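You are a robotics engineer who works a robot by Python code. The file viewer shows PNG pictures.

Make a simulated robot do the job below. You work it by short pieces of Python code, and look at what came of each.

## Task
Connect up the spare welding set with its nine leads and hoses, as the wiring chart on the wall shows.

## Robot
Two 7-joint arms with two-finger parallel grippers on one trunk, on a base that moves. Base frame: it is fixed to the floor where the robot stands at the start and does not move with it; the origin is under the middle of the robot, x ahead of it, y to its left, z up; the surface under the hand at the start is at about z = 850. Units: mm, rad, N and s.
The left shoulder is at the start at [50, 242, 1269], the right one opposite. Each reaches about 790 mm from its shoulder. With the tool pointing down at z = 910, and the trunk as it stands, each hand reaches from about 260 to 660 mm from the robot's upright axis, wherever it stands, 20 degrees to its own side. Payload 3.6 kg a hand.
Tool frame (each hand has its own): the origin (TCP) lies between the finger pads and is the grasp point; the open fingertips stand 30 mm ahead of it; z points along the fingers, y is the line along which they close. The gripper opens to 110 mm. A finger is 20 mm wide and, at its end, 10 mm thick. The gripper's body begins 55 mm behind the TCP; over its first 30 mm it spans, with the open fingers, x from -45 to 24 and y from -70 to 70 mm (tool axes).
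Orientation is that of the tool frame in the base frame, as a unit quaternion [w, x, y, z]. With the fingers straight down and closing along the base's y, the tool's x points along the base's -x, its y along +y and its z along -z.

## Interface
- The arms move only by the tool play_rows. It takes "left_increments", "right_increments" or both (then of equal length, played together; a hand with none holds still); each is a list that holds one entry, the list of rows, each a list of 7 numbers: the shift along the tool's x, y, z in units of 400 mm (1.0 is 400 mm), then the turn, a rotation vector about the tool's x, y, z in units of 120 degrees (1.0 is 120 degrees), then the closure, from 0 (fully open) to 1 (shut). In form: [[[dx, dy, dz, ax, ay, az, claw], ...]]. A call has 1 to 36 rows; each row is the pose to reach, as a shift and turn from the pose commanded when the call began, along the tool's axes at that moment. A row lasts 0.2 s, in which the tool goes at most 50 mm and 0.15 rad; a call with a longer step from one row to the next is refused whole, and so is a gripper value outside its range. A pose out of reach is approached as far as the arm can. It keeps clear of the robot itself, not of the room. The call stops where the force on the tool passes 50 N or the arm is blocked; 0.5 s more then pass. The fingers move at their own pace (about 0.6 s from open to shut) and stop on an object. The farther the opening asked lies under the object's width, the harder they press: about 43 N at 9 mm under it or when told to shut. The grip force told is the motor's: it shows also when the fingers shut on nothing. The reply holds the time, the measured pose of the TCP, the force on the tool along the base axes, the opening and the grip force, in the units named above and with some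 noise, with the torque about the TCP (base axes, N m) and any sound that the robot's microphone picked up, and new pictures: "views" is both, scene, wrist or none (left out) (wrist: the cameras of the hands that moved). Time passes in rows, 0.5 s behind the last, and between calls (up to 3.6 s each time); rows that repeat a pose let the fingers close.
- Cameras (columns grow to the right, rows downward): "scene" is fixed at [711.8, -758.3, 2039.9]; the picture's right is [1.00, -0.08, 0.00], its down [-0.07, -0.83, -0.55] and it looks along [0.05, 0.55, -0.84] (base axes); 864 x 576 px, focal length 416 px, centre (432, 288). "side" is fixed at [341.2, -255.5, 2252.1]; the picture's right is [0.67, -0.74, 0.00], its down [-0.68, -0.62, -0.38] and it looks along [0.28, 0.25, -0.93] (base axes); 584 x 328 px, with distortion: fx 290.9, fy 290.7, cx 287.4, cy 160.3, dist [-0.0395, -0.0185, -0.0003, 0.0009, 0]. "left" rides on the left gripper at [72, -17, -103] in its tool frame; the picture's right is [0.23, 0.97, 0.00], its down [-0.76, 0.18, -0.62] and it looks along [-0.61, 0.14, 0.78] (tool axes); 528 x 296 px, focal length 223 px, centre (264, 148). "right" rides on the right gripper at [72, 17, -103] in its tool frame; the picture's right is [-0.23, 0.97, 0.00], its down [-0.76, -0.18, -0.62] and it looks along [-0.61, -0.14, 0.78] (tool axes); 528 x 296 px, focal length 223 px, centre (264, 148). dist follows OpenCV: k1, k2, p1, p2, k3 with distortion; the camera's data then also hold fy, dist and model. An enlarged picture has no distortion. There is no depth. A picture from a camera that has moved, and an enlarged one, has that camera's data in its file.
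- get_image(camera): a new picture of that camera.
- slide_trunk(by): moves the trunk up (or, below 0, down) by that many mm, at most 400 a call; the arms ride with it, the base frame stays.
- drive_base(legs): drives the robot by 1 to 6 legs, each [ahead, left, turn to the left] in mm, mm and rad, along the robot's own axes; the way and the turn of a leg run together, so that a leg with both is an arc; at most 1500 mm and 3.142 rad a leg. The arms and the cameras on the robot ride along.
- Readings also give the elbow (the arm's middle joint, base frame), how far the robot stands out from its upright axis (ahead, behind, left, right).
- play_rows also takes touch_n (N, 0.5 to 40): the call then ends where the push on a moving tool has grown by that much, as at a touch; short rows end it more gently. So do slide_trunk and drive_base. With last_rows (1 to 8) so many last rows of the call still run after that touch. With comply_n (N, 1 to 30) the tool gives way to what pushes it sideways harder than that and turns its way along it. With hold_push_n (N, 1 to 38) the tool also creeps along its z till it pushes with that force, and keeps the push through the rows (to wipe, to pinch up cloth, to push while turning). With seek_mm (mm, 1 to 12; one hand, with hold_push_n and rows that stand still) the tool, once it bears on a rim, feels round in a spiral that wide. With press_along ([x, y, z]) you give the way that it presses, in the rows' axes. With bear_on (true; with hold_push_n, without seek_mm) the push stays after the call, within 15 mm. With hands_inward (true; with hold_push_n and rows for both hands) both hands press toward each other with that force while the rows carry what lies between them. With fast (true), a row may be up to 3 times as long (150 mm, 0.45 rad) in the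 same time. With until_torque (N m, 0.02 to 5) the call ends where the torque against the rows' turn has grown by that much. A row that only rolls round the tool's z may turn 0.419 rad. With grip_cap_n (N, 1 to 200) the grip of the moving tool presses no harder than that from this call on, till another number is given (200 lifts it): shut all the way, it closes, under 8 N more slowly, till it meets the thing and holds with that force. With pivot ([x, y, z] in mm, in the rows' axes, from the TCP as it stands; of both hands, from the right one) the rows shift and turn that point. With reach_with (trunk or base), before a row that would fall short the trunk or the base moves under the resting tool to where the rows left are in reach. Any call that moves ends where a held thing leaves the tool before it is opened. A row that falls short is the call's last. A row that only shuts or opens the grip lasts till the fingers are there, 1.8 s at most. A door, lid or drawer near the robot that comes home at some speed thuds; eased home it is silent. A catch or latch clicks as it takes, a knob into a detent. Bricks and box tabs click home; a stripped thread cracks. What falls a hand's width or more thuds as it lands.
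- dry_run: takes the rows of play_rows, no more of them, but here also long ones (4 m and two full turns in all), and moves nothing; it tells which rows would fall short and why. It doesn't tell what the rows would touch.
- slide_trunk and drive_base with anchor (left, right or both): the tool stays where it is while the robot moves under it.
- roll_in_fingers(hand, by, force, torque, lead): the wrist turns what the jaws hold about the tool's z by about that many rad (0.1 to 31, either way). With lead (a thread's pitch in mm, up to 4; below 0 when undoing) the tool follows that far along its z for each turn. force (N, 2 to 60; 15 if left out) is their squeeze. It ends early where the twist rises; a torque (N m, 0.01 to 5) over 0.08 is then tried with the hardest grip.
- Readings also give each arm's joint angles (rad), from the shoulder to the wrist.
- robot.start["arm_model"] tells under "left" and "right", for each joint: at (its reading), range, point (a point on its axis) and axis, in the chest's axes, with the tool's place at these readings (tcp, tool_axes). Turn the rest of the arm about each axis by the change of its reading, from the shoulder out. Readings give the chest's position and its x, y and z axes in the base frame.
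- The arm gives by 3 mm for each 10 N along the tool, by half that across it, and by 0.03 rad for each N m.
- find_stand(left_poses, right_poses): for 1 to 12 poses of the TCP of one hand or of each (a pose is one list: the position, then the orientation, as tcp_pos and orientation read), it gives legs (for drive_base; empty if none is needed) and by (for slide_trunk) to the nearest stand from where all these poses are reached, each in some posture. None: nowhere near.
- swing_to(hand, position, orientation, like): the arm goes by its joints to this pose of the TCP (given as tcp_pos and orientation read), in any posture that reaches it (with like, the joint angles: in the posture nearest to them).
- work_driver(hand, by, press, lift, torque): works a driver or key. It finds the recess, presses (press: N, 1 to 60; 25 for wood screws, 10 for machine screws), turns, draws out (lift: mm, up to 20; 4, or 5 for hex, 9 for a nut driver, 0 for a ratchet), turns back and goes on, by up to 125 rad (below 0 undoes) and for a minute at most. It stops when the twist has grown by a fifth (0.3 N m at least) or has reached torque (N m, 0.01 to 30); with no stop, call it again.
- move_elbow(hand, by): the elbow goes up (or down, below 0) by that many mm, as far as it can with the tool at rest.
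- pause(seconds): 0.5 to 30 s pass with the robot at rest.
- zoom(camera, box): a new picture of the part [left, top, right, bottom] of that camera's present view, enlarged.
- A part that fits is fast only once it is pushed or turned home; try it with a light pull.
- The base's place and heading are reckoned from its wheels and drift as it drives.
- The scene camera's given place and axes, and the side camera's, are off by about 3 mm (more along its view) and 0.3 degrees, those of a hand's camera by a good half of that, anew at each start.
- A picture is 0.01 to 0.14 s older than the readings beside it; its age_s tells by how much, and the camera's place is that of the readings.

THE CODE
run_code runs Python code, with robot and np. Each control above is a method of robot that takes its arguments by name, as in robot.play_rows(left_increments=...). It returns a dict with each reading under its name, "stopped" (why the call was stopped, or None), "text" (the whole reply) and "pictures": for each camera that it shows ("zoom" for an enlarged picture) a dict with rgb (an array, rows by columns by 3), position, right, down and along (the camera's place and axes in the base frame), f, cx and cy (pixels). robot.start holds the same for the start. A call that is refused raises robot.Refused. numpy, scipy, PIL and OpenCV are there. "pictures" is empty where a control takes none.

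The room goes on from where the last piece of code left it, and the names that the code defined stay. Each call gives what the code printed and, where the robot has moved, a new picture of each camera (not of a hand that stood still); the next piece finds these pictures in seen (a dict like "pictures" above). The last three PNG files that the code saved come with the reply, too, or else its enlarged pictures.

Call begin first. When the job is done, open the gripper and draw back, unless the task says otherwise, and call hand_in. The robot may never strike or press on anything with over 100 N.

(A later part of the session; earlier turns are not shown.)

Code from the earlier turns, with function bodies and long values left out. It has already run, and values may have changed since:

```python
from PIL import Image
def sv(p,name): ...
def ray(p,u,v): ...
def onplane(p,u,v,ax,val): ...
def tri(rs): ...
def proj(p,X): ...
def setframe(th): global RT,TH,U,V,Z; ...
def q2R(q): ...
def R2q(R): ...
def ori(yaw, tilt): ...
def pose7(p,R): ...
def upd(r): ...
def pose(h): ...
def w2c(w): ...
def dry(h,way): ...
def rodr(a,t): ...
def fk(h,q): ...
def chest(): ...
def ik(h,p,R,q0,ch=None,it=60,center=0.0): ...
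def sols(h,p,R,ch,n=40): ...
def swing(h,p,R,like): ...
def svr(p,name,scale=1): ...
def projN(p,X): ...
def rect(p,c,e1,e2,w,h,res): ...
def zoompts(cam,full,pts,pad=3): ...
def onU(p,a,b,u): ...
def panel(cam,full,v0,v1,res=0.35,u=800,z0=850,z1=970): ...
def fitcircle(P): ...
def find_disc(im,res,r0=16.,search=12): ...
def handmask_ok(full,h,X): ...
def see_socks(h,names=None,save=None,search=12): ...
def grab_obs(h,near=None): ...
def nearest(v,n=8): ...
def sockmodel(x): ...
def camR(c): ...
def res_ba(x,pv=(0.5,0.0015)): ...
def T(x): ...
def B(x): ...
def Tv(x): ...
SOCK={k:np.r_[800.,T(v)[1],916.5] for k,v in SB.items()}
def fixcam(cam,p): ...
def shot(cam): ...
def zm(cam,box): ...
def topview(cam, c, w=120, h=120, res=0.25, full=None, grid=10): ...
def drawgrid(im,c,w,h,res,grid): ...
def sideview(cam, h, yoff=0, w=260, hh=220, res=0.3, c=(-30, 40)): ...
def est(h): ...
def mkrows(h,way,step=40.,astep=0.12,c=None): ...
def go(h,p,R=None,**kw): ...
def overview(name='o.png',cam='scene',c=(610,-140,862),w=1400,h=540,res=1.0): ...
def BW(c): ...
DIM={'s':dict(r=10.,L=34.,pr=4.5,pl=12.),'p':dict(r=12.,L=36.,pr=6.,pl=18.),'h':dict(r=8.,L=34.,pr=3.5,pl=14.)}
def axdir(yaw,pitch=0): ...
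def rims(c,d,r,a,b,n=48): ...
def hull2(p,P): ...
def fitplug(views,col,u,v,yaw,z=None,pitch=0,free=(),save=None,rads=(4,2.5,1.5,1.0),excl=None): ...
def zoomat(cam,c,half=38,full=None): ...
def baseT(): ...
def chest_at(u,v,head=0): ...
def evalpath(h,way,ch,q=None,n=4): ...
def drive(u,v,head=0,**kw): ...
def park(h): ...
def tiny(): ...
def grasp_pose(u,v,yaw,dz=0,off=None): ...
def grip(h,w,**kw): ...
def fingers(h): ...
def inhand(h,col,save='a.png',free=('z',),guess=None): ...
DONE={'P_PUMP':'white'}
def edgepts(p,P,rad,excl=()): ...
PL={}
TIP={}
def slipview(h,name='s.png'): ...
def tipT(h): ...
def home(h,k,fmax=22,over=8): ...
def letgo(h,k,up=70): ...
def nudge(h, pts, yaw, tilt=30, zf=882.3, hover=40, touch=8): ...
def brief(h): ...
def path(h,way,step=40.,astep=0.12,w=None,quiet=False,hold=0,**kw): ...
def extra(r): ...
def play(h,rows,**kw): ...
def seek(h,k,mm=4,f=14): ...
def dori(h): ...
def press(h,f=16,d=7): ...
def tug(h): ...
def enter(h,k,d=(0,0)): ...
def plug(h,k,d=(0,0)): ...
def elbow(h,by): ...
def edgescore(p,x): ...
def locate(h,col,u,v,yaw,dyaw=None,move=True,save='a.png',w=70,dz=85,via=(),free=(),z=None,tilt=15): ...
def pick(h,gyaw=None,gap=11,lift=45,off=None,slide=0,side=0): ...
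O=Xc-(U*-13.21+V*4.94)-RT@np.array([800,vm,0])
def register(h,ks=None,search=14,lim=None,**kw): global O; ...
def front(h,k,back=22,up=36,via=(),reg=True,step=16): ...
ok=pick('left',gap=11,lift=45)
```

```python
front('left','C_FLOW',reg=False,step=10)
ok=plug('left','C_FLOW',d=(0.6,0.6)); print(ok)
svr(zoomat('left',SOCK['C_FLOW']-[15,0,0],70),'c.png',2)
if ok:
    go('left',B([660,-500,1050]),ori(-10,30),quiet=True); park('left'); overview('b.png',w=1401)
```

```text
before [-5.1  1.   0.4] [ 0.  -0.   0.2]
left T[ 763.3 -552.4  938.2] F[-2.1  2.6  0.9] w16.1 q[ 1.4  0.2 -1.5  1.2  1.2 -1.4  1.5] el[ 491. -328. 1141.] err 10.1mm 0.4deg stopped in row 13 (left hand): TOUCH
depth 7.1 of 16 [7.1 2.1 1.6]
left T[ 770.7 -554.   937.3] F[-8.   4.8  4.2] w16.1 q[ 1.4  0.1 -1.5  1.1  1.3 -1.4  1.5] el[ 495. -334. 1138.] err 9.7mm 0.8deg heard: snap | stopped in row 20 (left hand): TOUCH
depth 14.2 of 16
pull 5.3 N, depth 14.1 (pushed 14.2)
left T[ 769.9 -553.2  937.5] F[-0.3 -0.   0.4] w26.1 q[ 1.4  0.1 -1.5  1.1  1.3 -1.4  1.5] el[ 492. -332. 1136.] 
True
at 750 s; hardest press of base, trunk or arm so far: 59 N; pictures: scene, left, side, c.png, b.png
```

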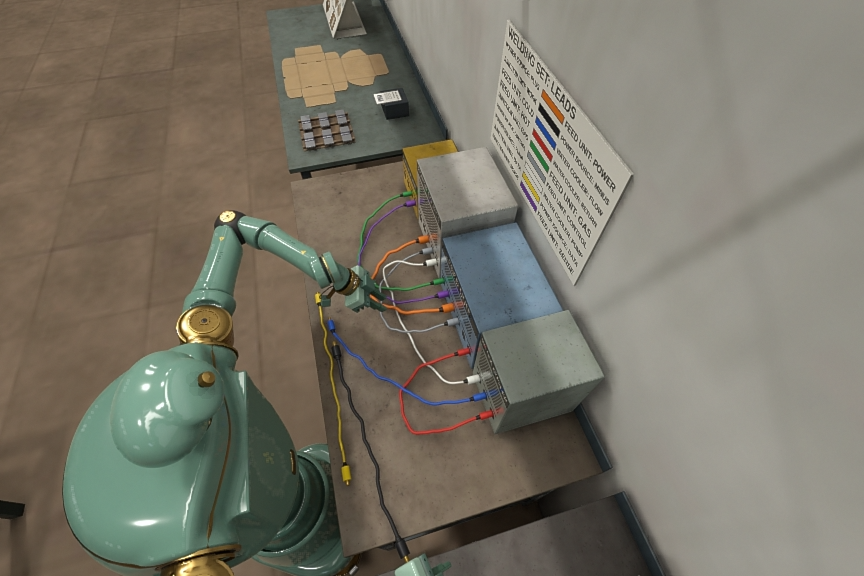

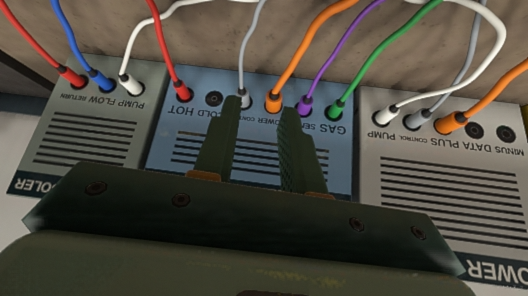

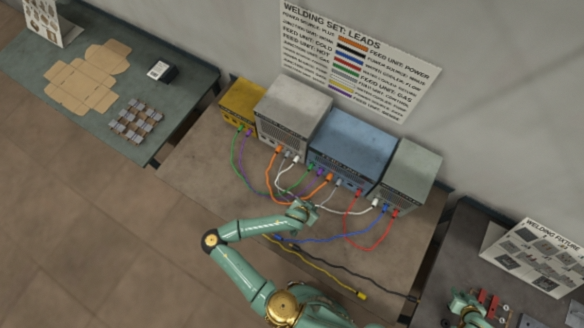

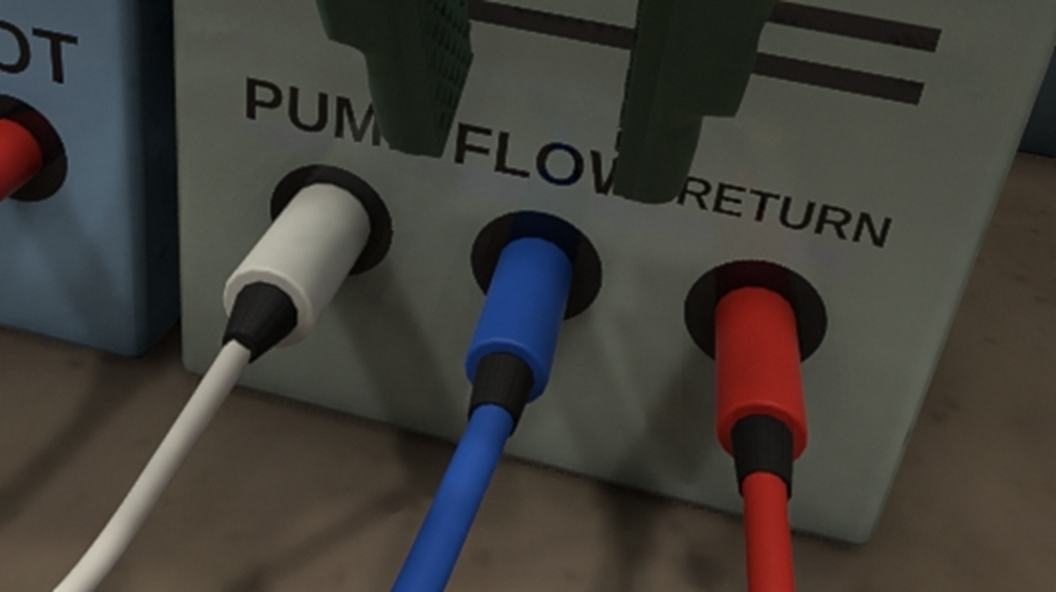

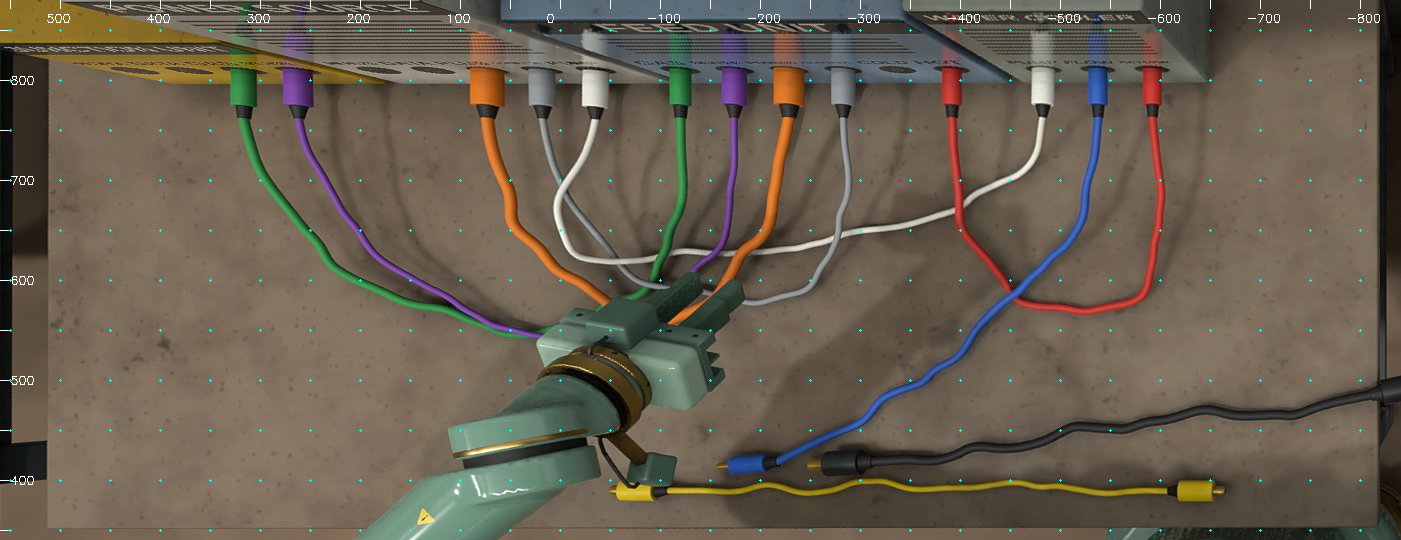

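```python
drive(30,-150)
go('right',B([600,-400,1020]),ori(0,35),w=110,quiet=True)
o=see_socks('right',['F_COLD','P_DATA','P_MINUS'],save='c.png',search=18); print({k:(T(v['X'])-SOCK[k]).round(1) for k,v in o.items()})
go('right',B([500,-300,1010]),ori(45,25),quiet=True); print(brief('right'))
x=locate('right','blue',416,-188,97,dyaw=-20,w=90,dz=100,tilt=8); print(brief('right'))
im,_=topview('right',[420,-205,858],200,130,0.2,grid=10); Image.fromarray(im).save('b.png')
```

```text
base [  26.5 -148.8    0. ] -1.06  
{'F_COLD': array([ 0. ,  0.3, -0.8])}
right T[ 501.3 -301.1 1009.9] F[-0.2  0.   0.2] w110.0 q[ 1.3  0.8 -1.3  2.   1.7 -1.5  0.8] el[ 296. -608. 1151.]
plug blue [ 413.6 -186.5  861.4   94.1   -0. ] rms 0.35
right T[ 409.8 -212.4  982.8] F[-0.4  0.3  0.1] w89.9 q[ 1.4  0.5 -1.5  2.1  1.9 -1.8  0.7] el[ 359. -524. 1155.]
at 759 s; hardest press of base, trunk or arm so far: 59 N; pictures: scene, right, left, side, c.png, a.png, b.png
```

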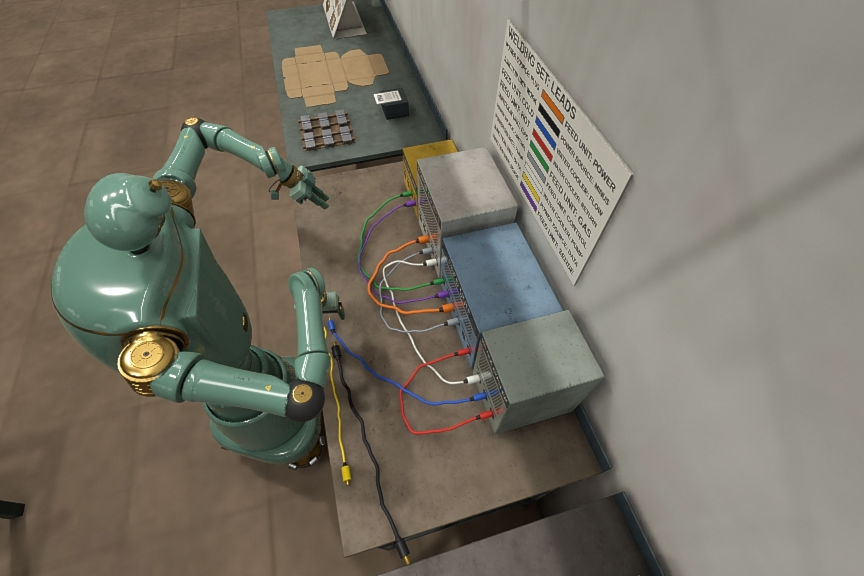

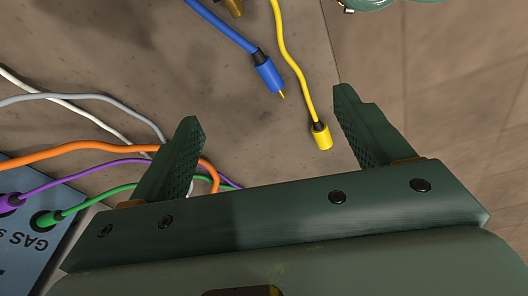

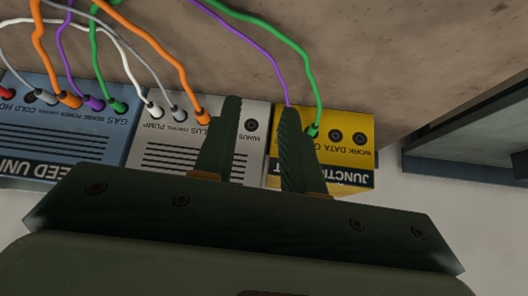

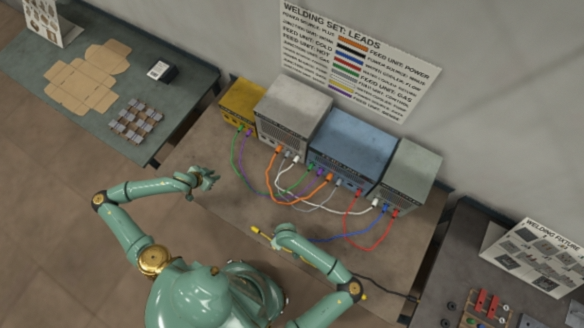

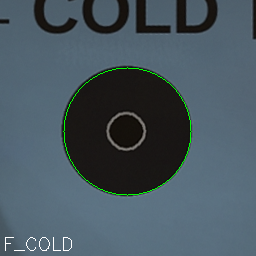

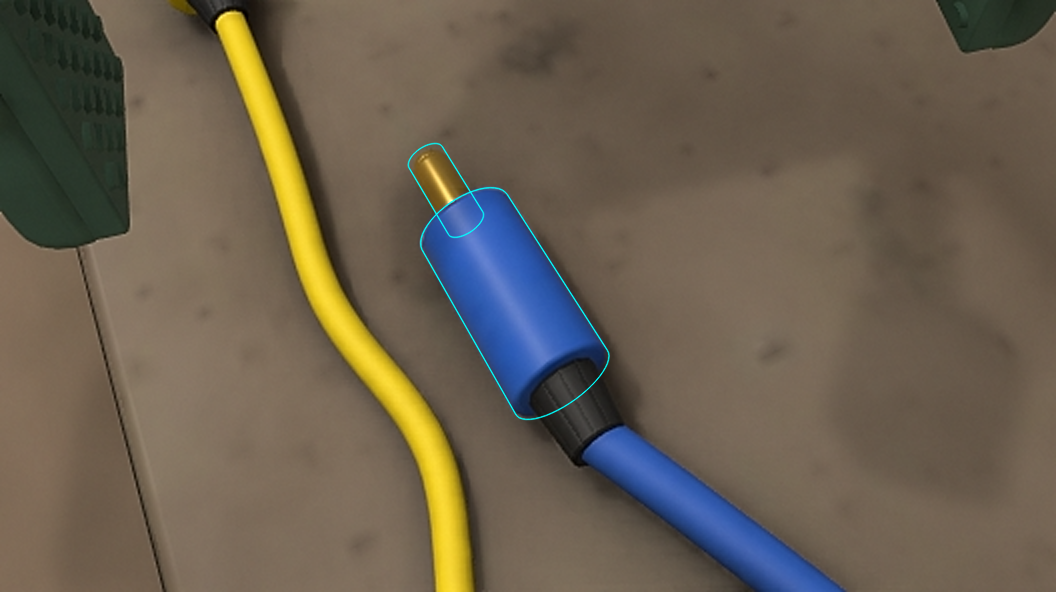

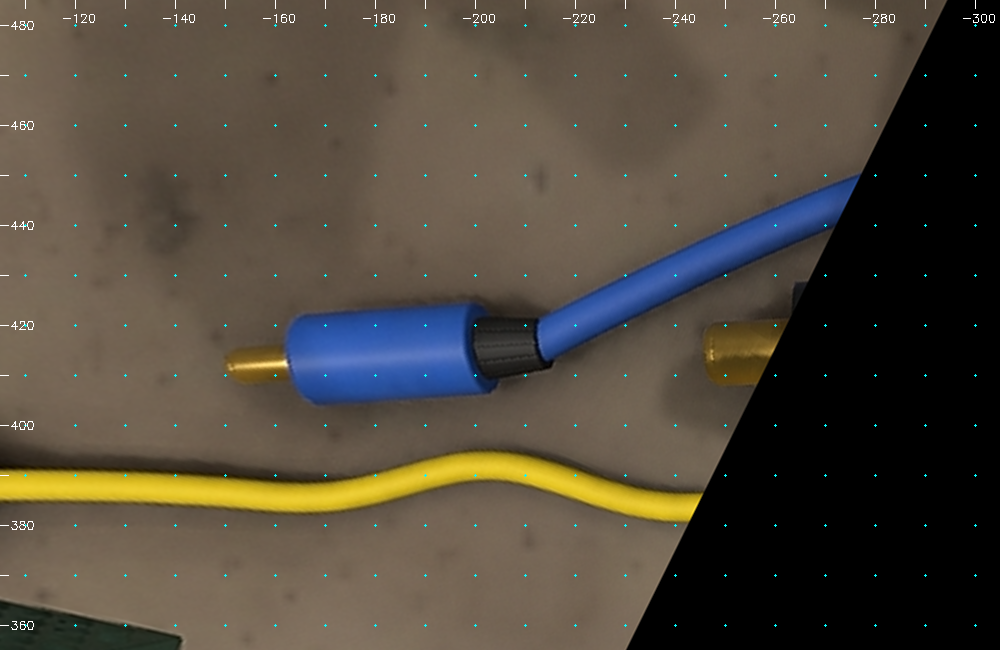

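```python
ok=pick('right',gap=8,lift=0,slide=29,side=-2.0)
if ok:
    p,R_=pose('right'); path('right',[(p+Z*20+U*6,R_),(p+Z*70+U*35-V*20,R_)],step=8)
    slipview('right')
```

```text
right T[ 413.2 -168.9  880.7] F[0.1 0.2 1.4] w25.8 q[ 1.   0.5 -1.3  1.9  1.6 -1.4 -0.1] el[ 300. -526. 1043.] err 3.0mm 0.2deg stopped in row 9 (right hand): TOUCH
after slide [ 413.5 -187.5  861.4   94. ]
right T[ 415.1 -198.1  882.4] F[-1.2  0.7 -0.2] w16.0 q[ 1.   0.6 -1.3  1.9  1.6 -1.4 -0.1] el[ 291. -550. 1051.] 
touch z 880.7 tip [ 44.7   0.  -20.5]
right T[ 451.5 -219.1  953.4] F[-0.2 -0.3  0. ] w16.0 q[ 1.1  0.6 -1.2  1.9  1.8 -1.5 -0.1] el[ 311. -560. 1092.] err 2.0mm 0.0deg
at 771 s; hardest press of base, trunk or arm so far: 59 N; pictures: scene, right, side, c.png, s.png
```

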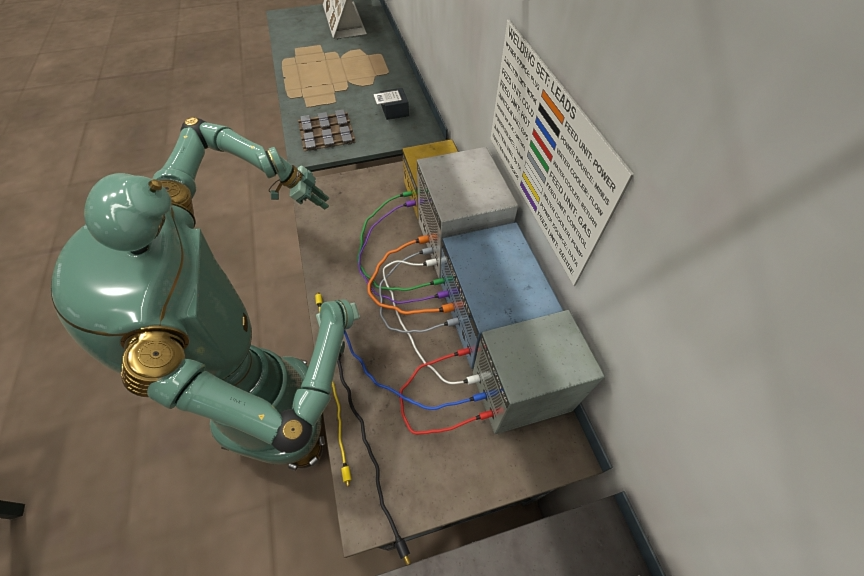

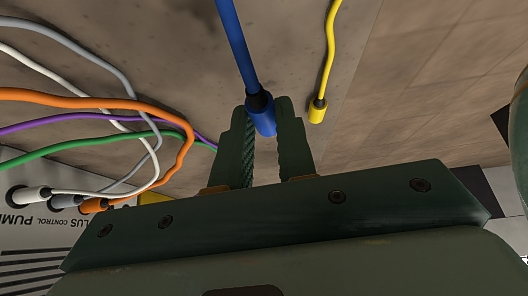

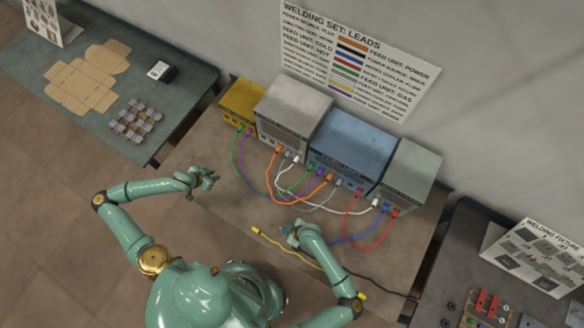

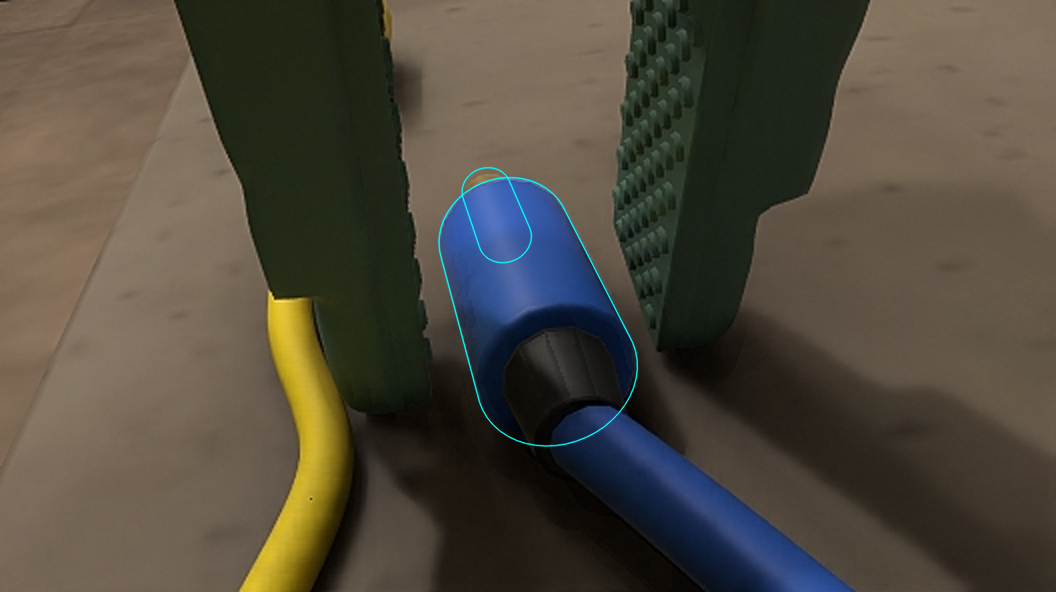

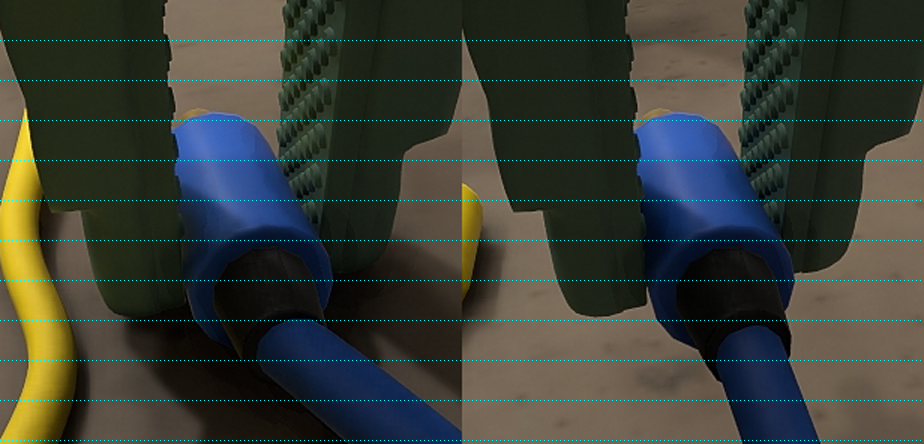

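```python
def reg2(h,k,poses,step=14):
    global O
    rs=[];last=None
    for p,R_ in poses:
        path(h,[(B(p),R_)],step=step,astep=0.08,quiet=True); o=see_socks(h,[k],search=14,save='c.png')
        if k in o:
            pc=o[k]['cam']['position'];d=o[k]['X']-pc; rs.append((pc,d/np.linalg.norm(d))); last=o[k]; print(k,(T(o[k]['X'])-SOCK[k]).round(1),'r %.2f'%o[k]['r'])
    return rs
path('right',[(B([555,-230,995]),ori(70,30))],step=14,astep=0.08)
drive(125,-140,touch_n=12); print(brief('right'))
rs=reg2('right','F_COLD',[([690,-270,1010],ori(20,30)),([715,-320,990],ori(0,30)),([718,-410,985],ori(0,30))])
X,e=tri(rs); print((T(X)-SOCK['F_COLD']).round(1),e)
slipview('right')
```

```text
right T[ 555.9 -228.4  994.5] F[-0.   0.5 -0.2] w16.0 q[ 1.3  0.6 -1.2  1.6  1.8 -1.5  0.2] el[ 344. -540. 1124.] err 1.9mm 0.4deg 
base [ 129.1 -142.5    0. ] -1.34  
right T[ 655.3 -222.   994.5] F[0.1 0.4 0.3] w16.0 q[ 1.3  0.6 -1.2  1.6  1.8 -1.5  0.2] el[ 438. -531. 1124.]
F_COLD [ 0.  -0.4 -2. ] r 16.22
F_COLD [ 0. -3. -2.] r 16.28
F_COLD [ 0.  -1.  -2.8] r 16.23
[-1.5 -1.3 -1.4] [1.2582485833756896, 1.2645001992288722, 0.47505716565210937]
at 782 s; hardest press of base, trunk or arm so far: 59 N; pictures: scene, right, left, side, c.png, s.png
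```

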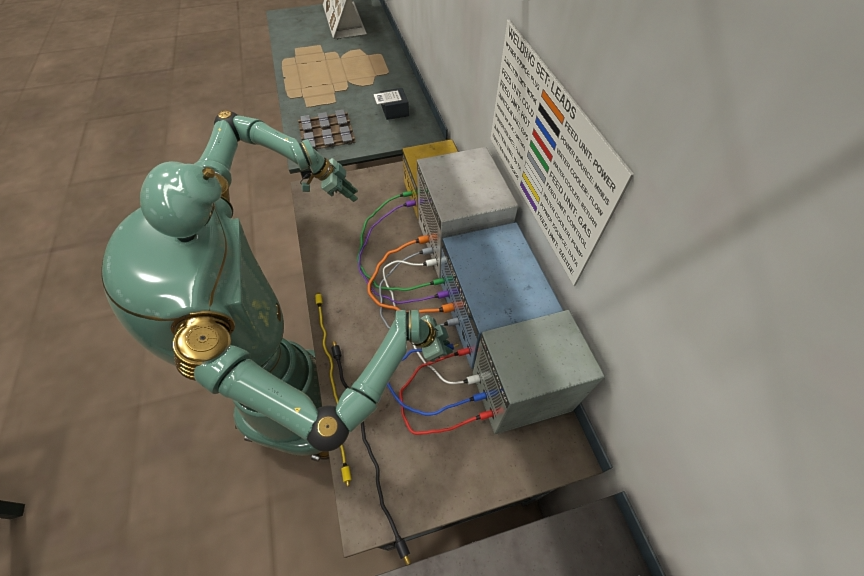

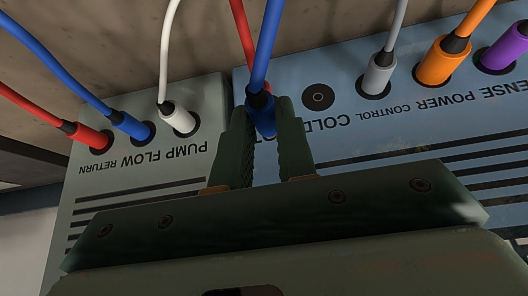

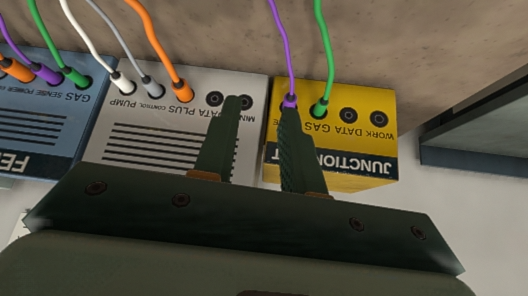

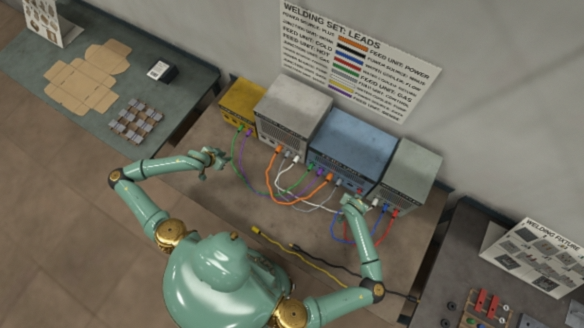

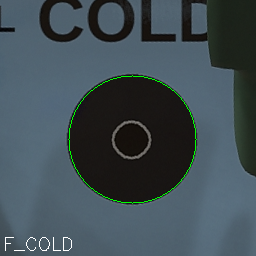

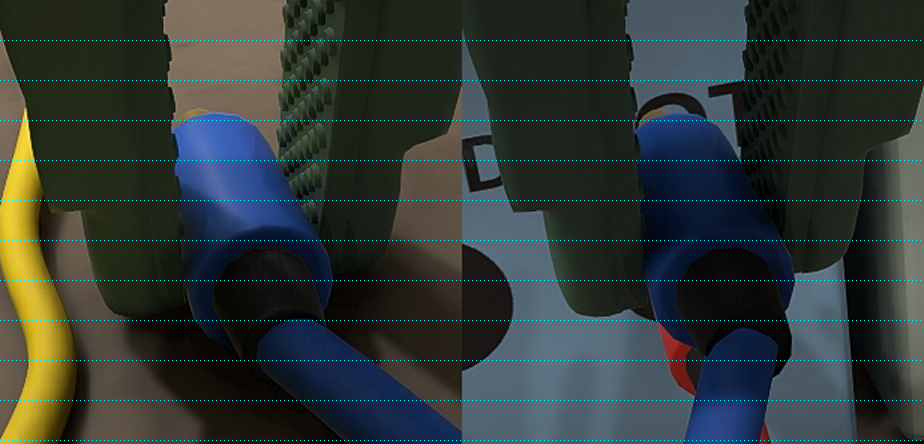

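```python
O=O+U*-2.4+V*-1.7
TIP['right'][0]=44.; TIP['right'][2]=-20.7
front('right','F_COLD',reg=False,step=10)
ok=plug('right','F_COLD',d=(0,0.4)); print(ok)
svr(zoomat('right',SOCK['F_COLD']-[15,0,0],70),'c.png',2)
if ok:
    park('right'); overview('b.png',w=1401,cam='side')
```

```text
before [-3.6 -0.1  0. ] [ 0.2 -0.  -0.1]
right T[ 761.  -361.1  938.5] F[ 0.4 -0.7  1.6] w16.0 q[ 1.2  0.6 -1.3  1.4  1.2 -1.4  1.2] el[ 433. -532. 1117.] err 12.1mm 0.5deg stopped in row 11 (right hand): TOUCH
depth 5.2 of 16 [5.2 1.  1.6]
right T[ 770.6 -360.9  938.8] F[-8.4 -1.6  3.6] w16.0 q[ 1.3  0.5 -1.3  1.3  1.3 -1.4  1.2] el[ 443. -527. 1120.] err 9.4mm 1.0deg heard: snap | stopped in row 24 (right hand): TOUCH
depth 14.2 of 16
pull 5.0 N, depth 14.0 (pushed 14.2)
right T[ 770.8 -361.5  936.7] F[0.1 1.1 0.5] w26.1 q[ 1.3  0.5 -1.3  1.3  1.2 -1.4  1.2] el[ 440. -527. 1118.] 
True
at 805 s; hardest press of base, trunk or arm so far: 59 N; pictures: scene, right, side, c.png, b.png
```

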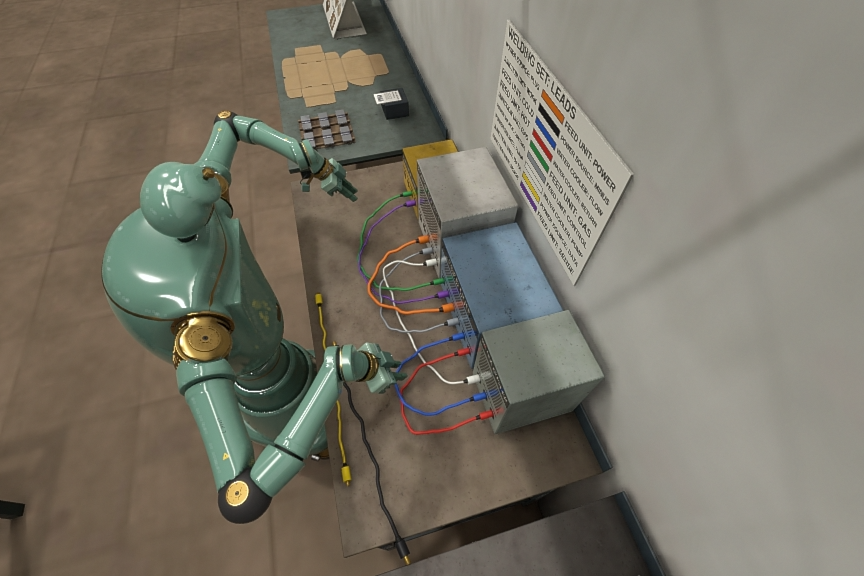

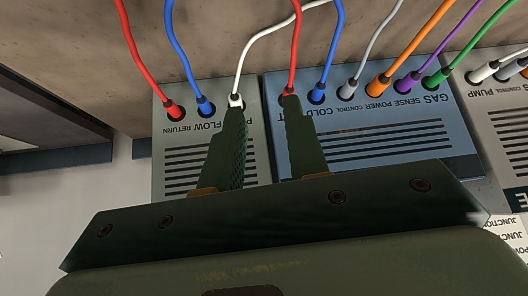

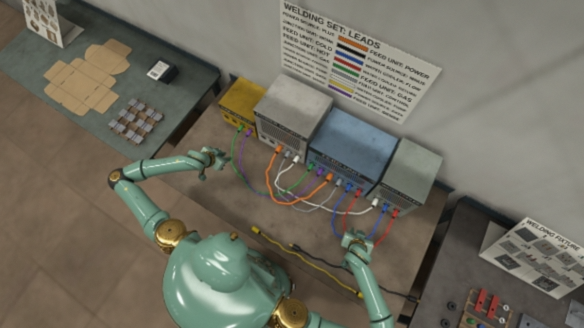

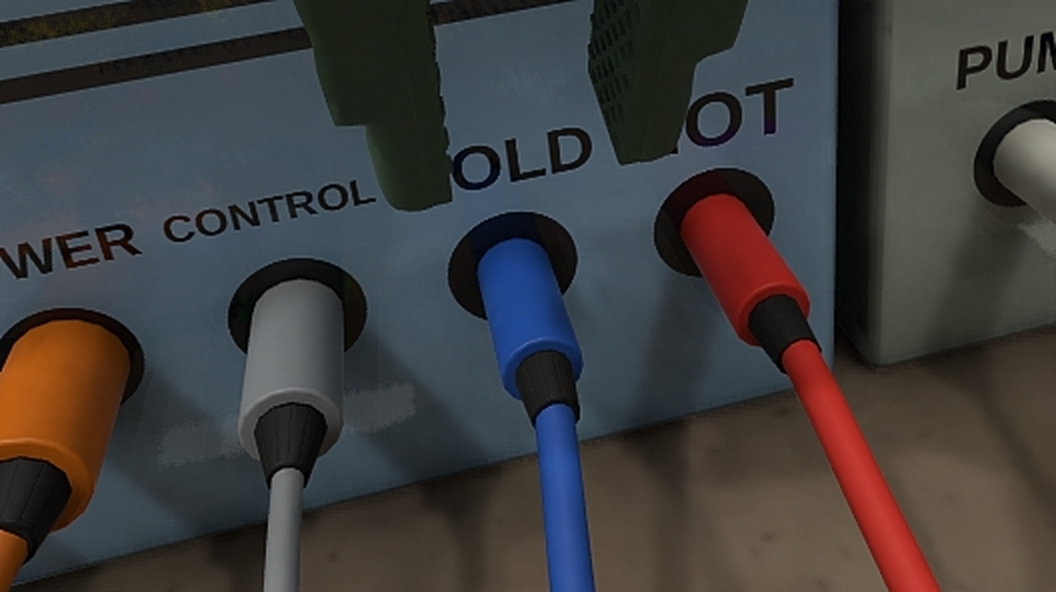

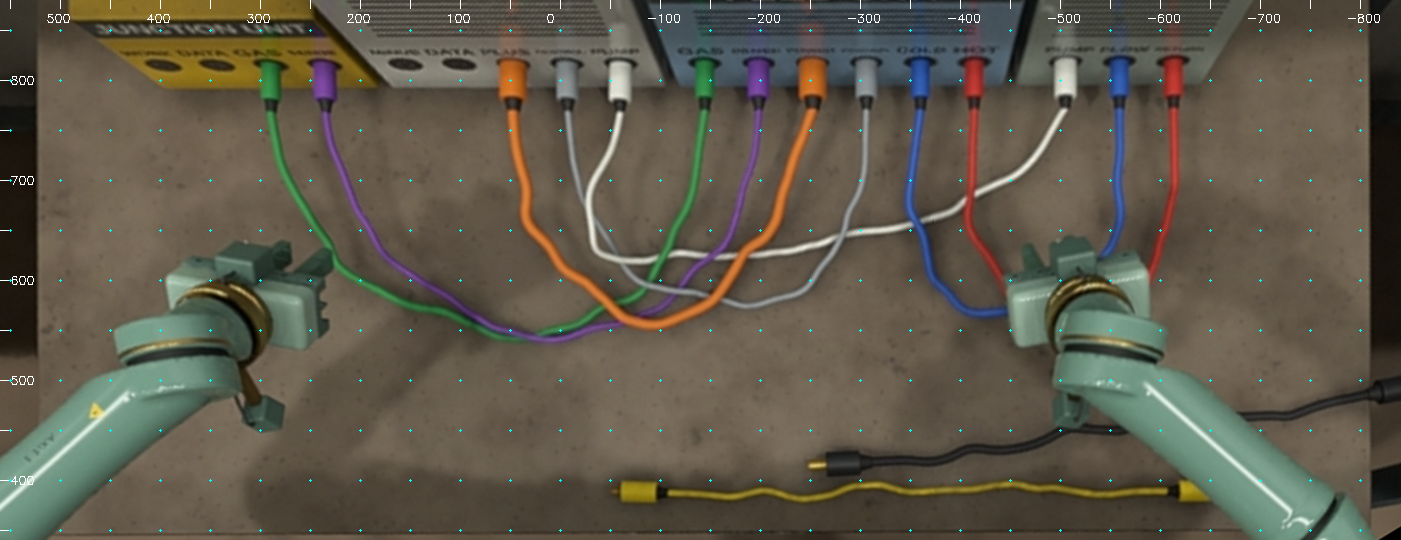

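```python
drive(30,-210)
go('right',B([490,-390,1010]),ori(45,25),quiet=True); elbow('right',50)
x=locate('right','black',417,-283,90,dyaw=-15,w=90,dz=100,tilt=8); print(brief('right'))
im,_=topview('right',[415,-280,860],200,130,0.2,grid=10); Image.fromarray(im).save('b.png')
sv(zoomat('scene',[490,-800,860],100),'c.png')
```

```text
base [  25.6 -212.8    0. ] -1.52  
right T[ 491.5 -390.  1008.9] F[-0.2  0.9  0.4] w26.1 q[ 1.6  0.9 -1.6  2.1  1.7 -1.3  0.7] el[ 281. -690. 1198.] 
plug black [ 417.4 -283.1  865.4   92.7   -0. ] rms 0.63
right T[ 413.5 -307.5  983.2] F[-0.1 -0.5 -0.7] w90.2 q[ 1.6  0.6 -1.7  2.1  1.9 -1.6  0.6] el[ 349. -612. 1202.]
at 811 s; hardest press of base, trunk or arm so far: 59 N; pictures: scene, right, left, side, a.png, b.png, c.png
```

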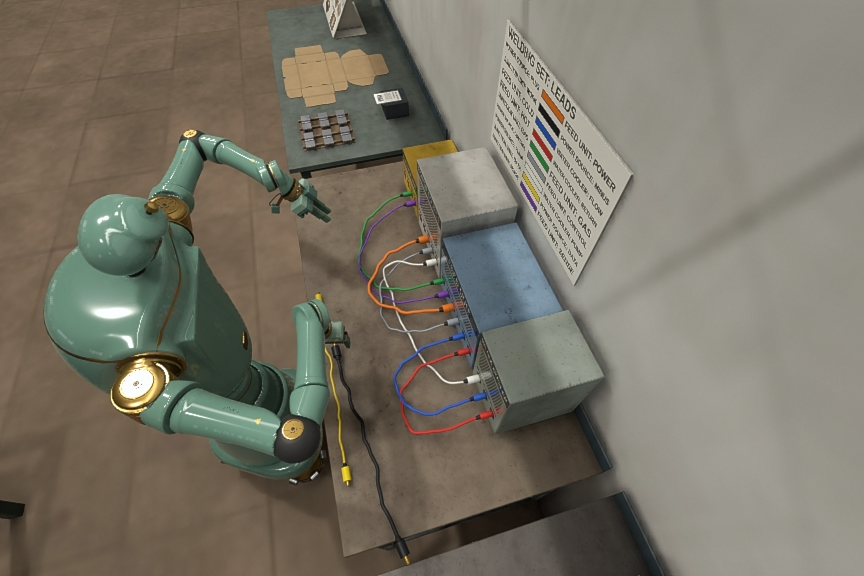

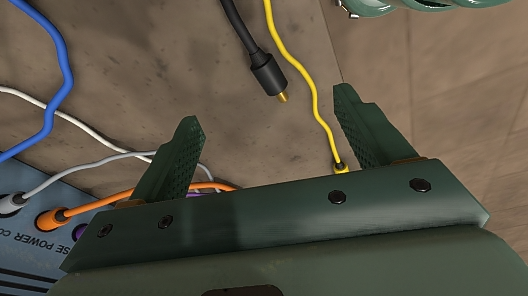

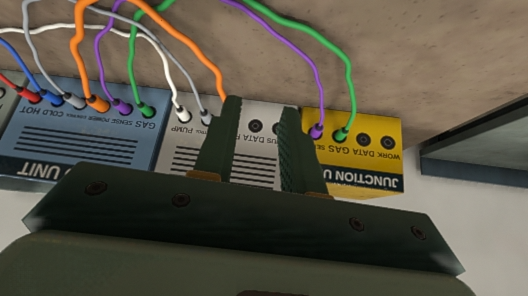

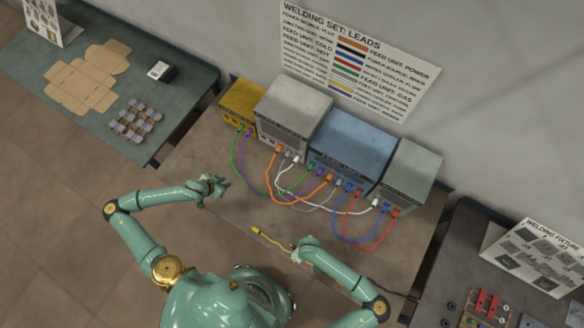

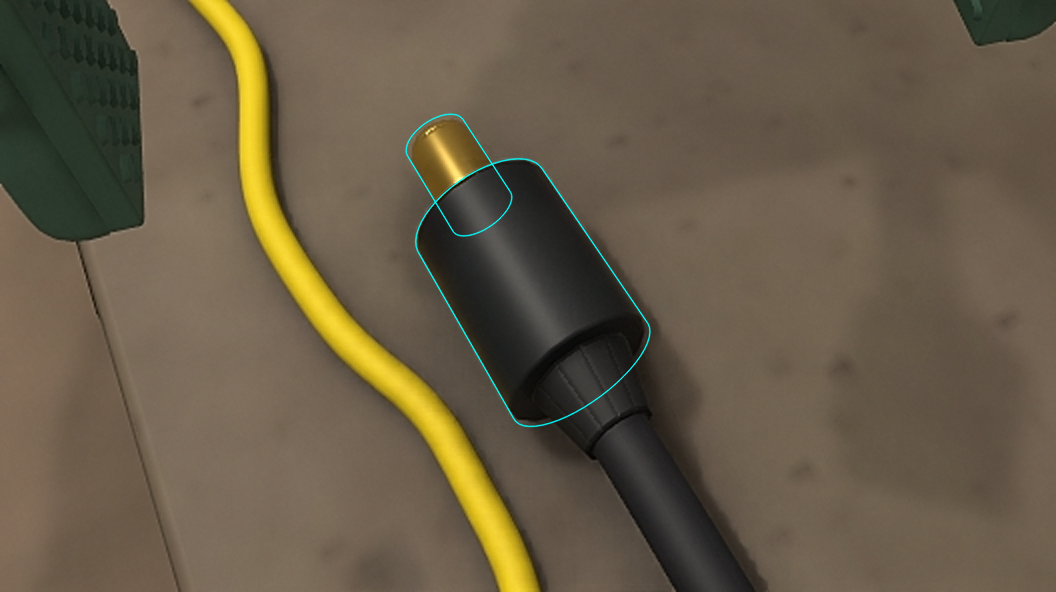

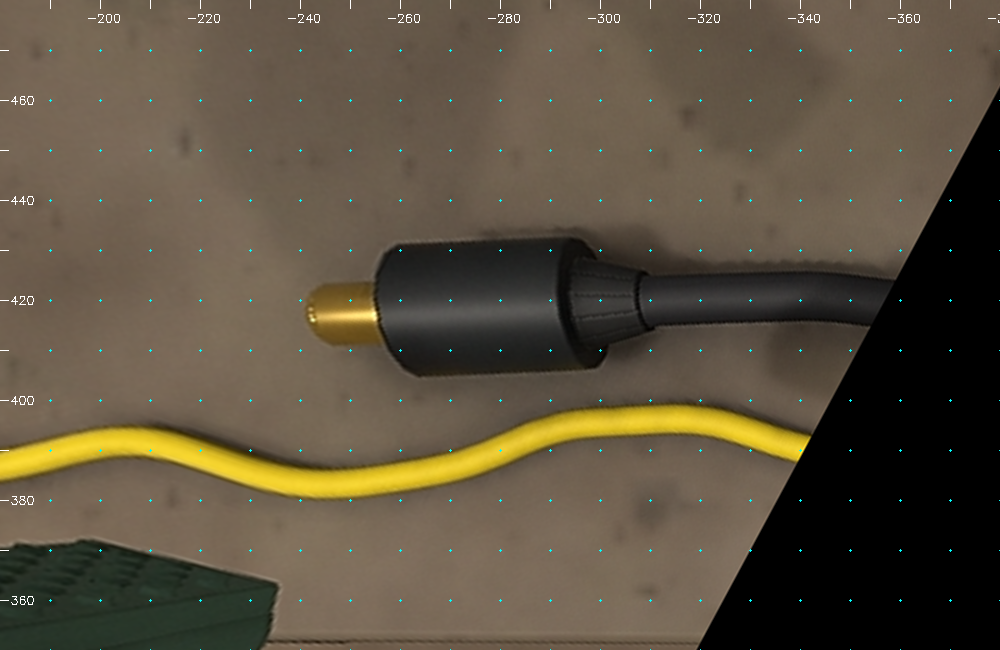

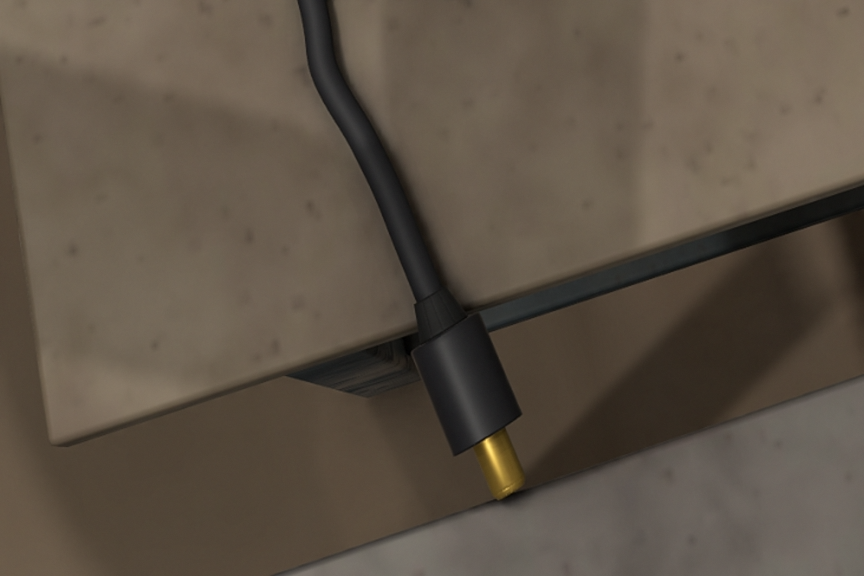

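```python
print(PL['right'])
print(DONE)
brief('right'); brief('left')
overview('b.png',w=1401,cam='scene')
```

```text
('black', array([ 417.423, -283.07 ,  865.382,   92.73 ,   -0.002,   12.864,   33.996]))
{'P_PUMP': 'white', 'J_SENSE': 'purple', 'P_CONTROL': 'grey', 'J_GAS': 'green', 'P_PLUS': 'orange', 'C_PUMP': 'white', 'F_GAS': 'green', 'F_SENSE': 'purple', 'F_CONTROL': 'grey', 'F_POWER': 'orange', 'C_RETURN': 'red', 'F_HOT': 'red', 'C_FLOW': 'blue', 'F_COLD': 'blue'}
at 811 s; hardest press of base, trunk or arm so far: 59 N; pictures: b.png
```

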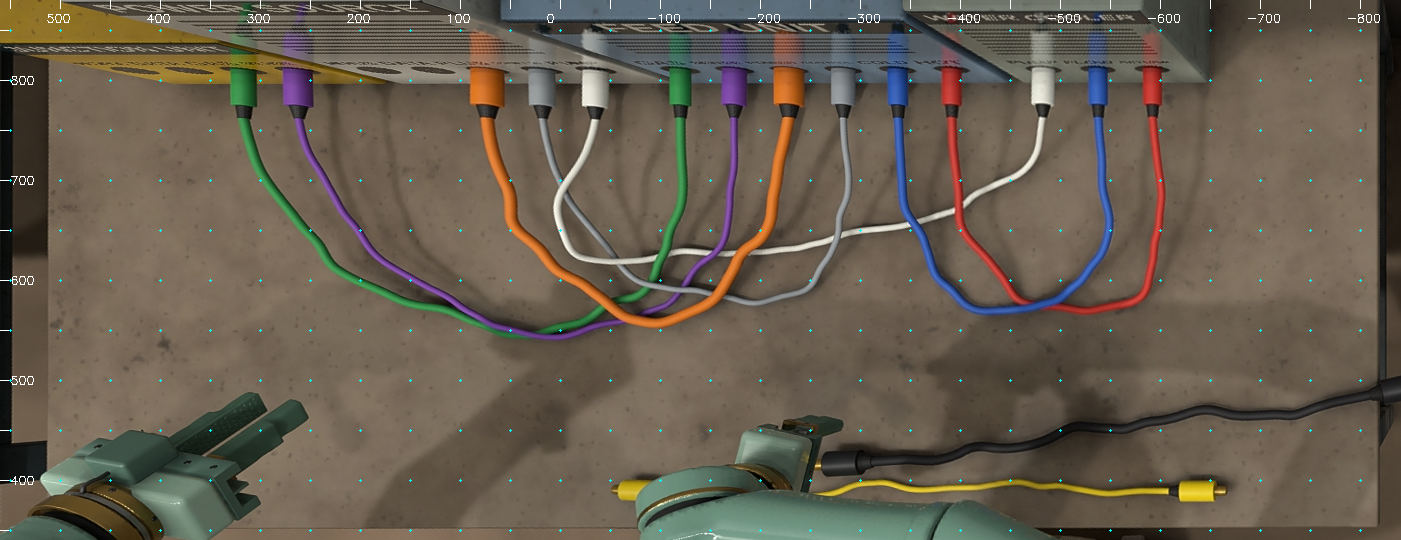

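```python
print(SOCK,DIM)
print(brief('right')); print(brief('left'))
p=zoomat('scene',[490,-820,860],80); sv(p,'a.png')
p=zoomat('right',[410,-283,863],70); sv(p,'c.png')
```

```text
{'J_WORK': array([800.  , 368.09, 916.5 ]), 'J_DATA': array([800.   , 316.127, 916.5  ]), 'J_GAS': array([800.   , 264.165, 916.5  ]), 'J_SENSE': array([800.   , 212.202, 916.5  ]), 'P_MINUS': array([800.   , 134.324, 916.5  ]), 'P_DATA': array([800.   ,  82.361, 916.5  ]), 'P_PLUS': array([800.   ,  30.398, 916.5  ]), 'P_CONTROL': array([800.   , -21.565, 916.5  ]), 'P_PUMP': array([800.   , -73.528, 916.5  ]), 'F_GAS': array([ 800.   , -154.376,  916.5  ]), 'F_SENSE': array([ 800.   , -206.339,  916.5  ]), 'F_POWER': array([ 800.   , -258.302,  916.5  ]), 'F_CONTROL': array([ 800.   , -310.265,  916.5  ]), 'F_COLD': array([ 800.   , -362.229,  916.5  ]), 'F_HOT': array([ 800.   , -414.192,  916.5  ]), 'C_PUMP': array([ 800.   , -502.308,  916.5  ]), 'C_FLOW': array([ 800.   , -554.271,  916.5  ]), 'C_RETURN': array([ 800.   , -606.234,  916.5  ])} {'s': {'r': 10.5, 'L': 34.0, 'pr': 5.0, 'pl': 12.0}, 'p': {'r': 12.9, 'L': 34.0, 'pr': 6.0, 'pl': 18.0}, 'h': {'r': 8.9, 'L': 34.0, 'pr': 3.6, 'pl': 16.0}}
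right T[ 413.5 -307.5  983.2] F[-0.1 -0.5 -0.7] w90.2 q[ 1.6  0.6 -1.7  2.1  1.9 -1.6  0.6] el[ 349. -612. 1202.]
left T[ 472.4  117.8 1057.9] F[ 0.4  0.3 -0.7] w26.1 q[ 1.4  1.5 -1.3  2.3  1.5 -1.3  1.1] el[ 155.  335. 1214.]
at 811 s; hardest press of base, trunk or arm so far: 59 N; pictures: a.png, c.png
```

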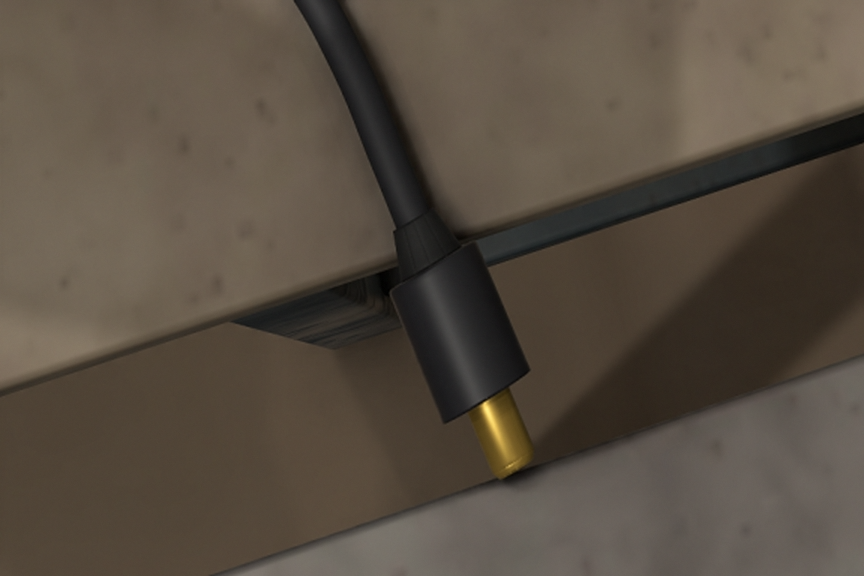

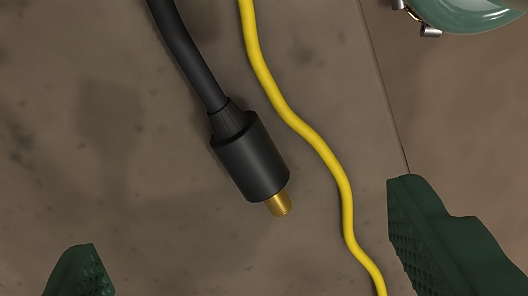

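```python
ok=pick('right',gap=8,slide=31,side=-1.5,lift=30)
print(ok,brief('right'))
sv(zoomat('scene',[410,-283,870],80),'a.png')
```

```text
right T[ 417.9 -265.1  880.8] F[-1.1 -0.4  1.6] w33.0 q[ 1.2  0.6 -1.5  1.9  1.6 -1.1 -0.1] el[ 311. -624. 1094.] err 2.8mm 0.2deg stopped in row 8 (right hand): TOUCH
after slide [ 417.9 -283.3  865.4   92.1]
right T[ 418.4 -295.8  882.4] F[ 1.2 -1.2  1.5] w24.7 q[ 1.2  0.7 -1.5  1.9  1.7 -1.1 -0.2] el[ 295. -644. 1101.] 
touch z 880.8 tip [ 47.8   0.  -16.5]
True right T[ 419.5 -296.9  911.6] F[ 1.  -0.1 -1.1] w24.7 q[ 1.2  0.8 -1.5  2.   1.7 -1.2 -0.2] el[ 298. -649. 1118.]
at 822 s; hardest press of base, trunk or arm so far: 59 N; pictures: scene, right, side, c.png, a.png
```

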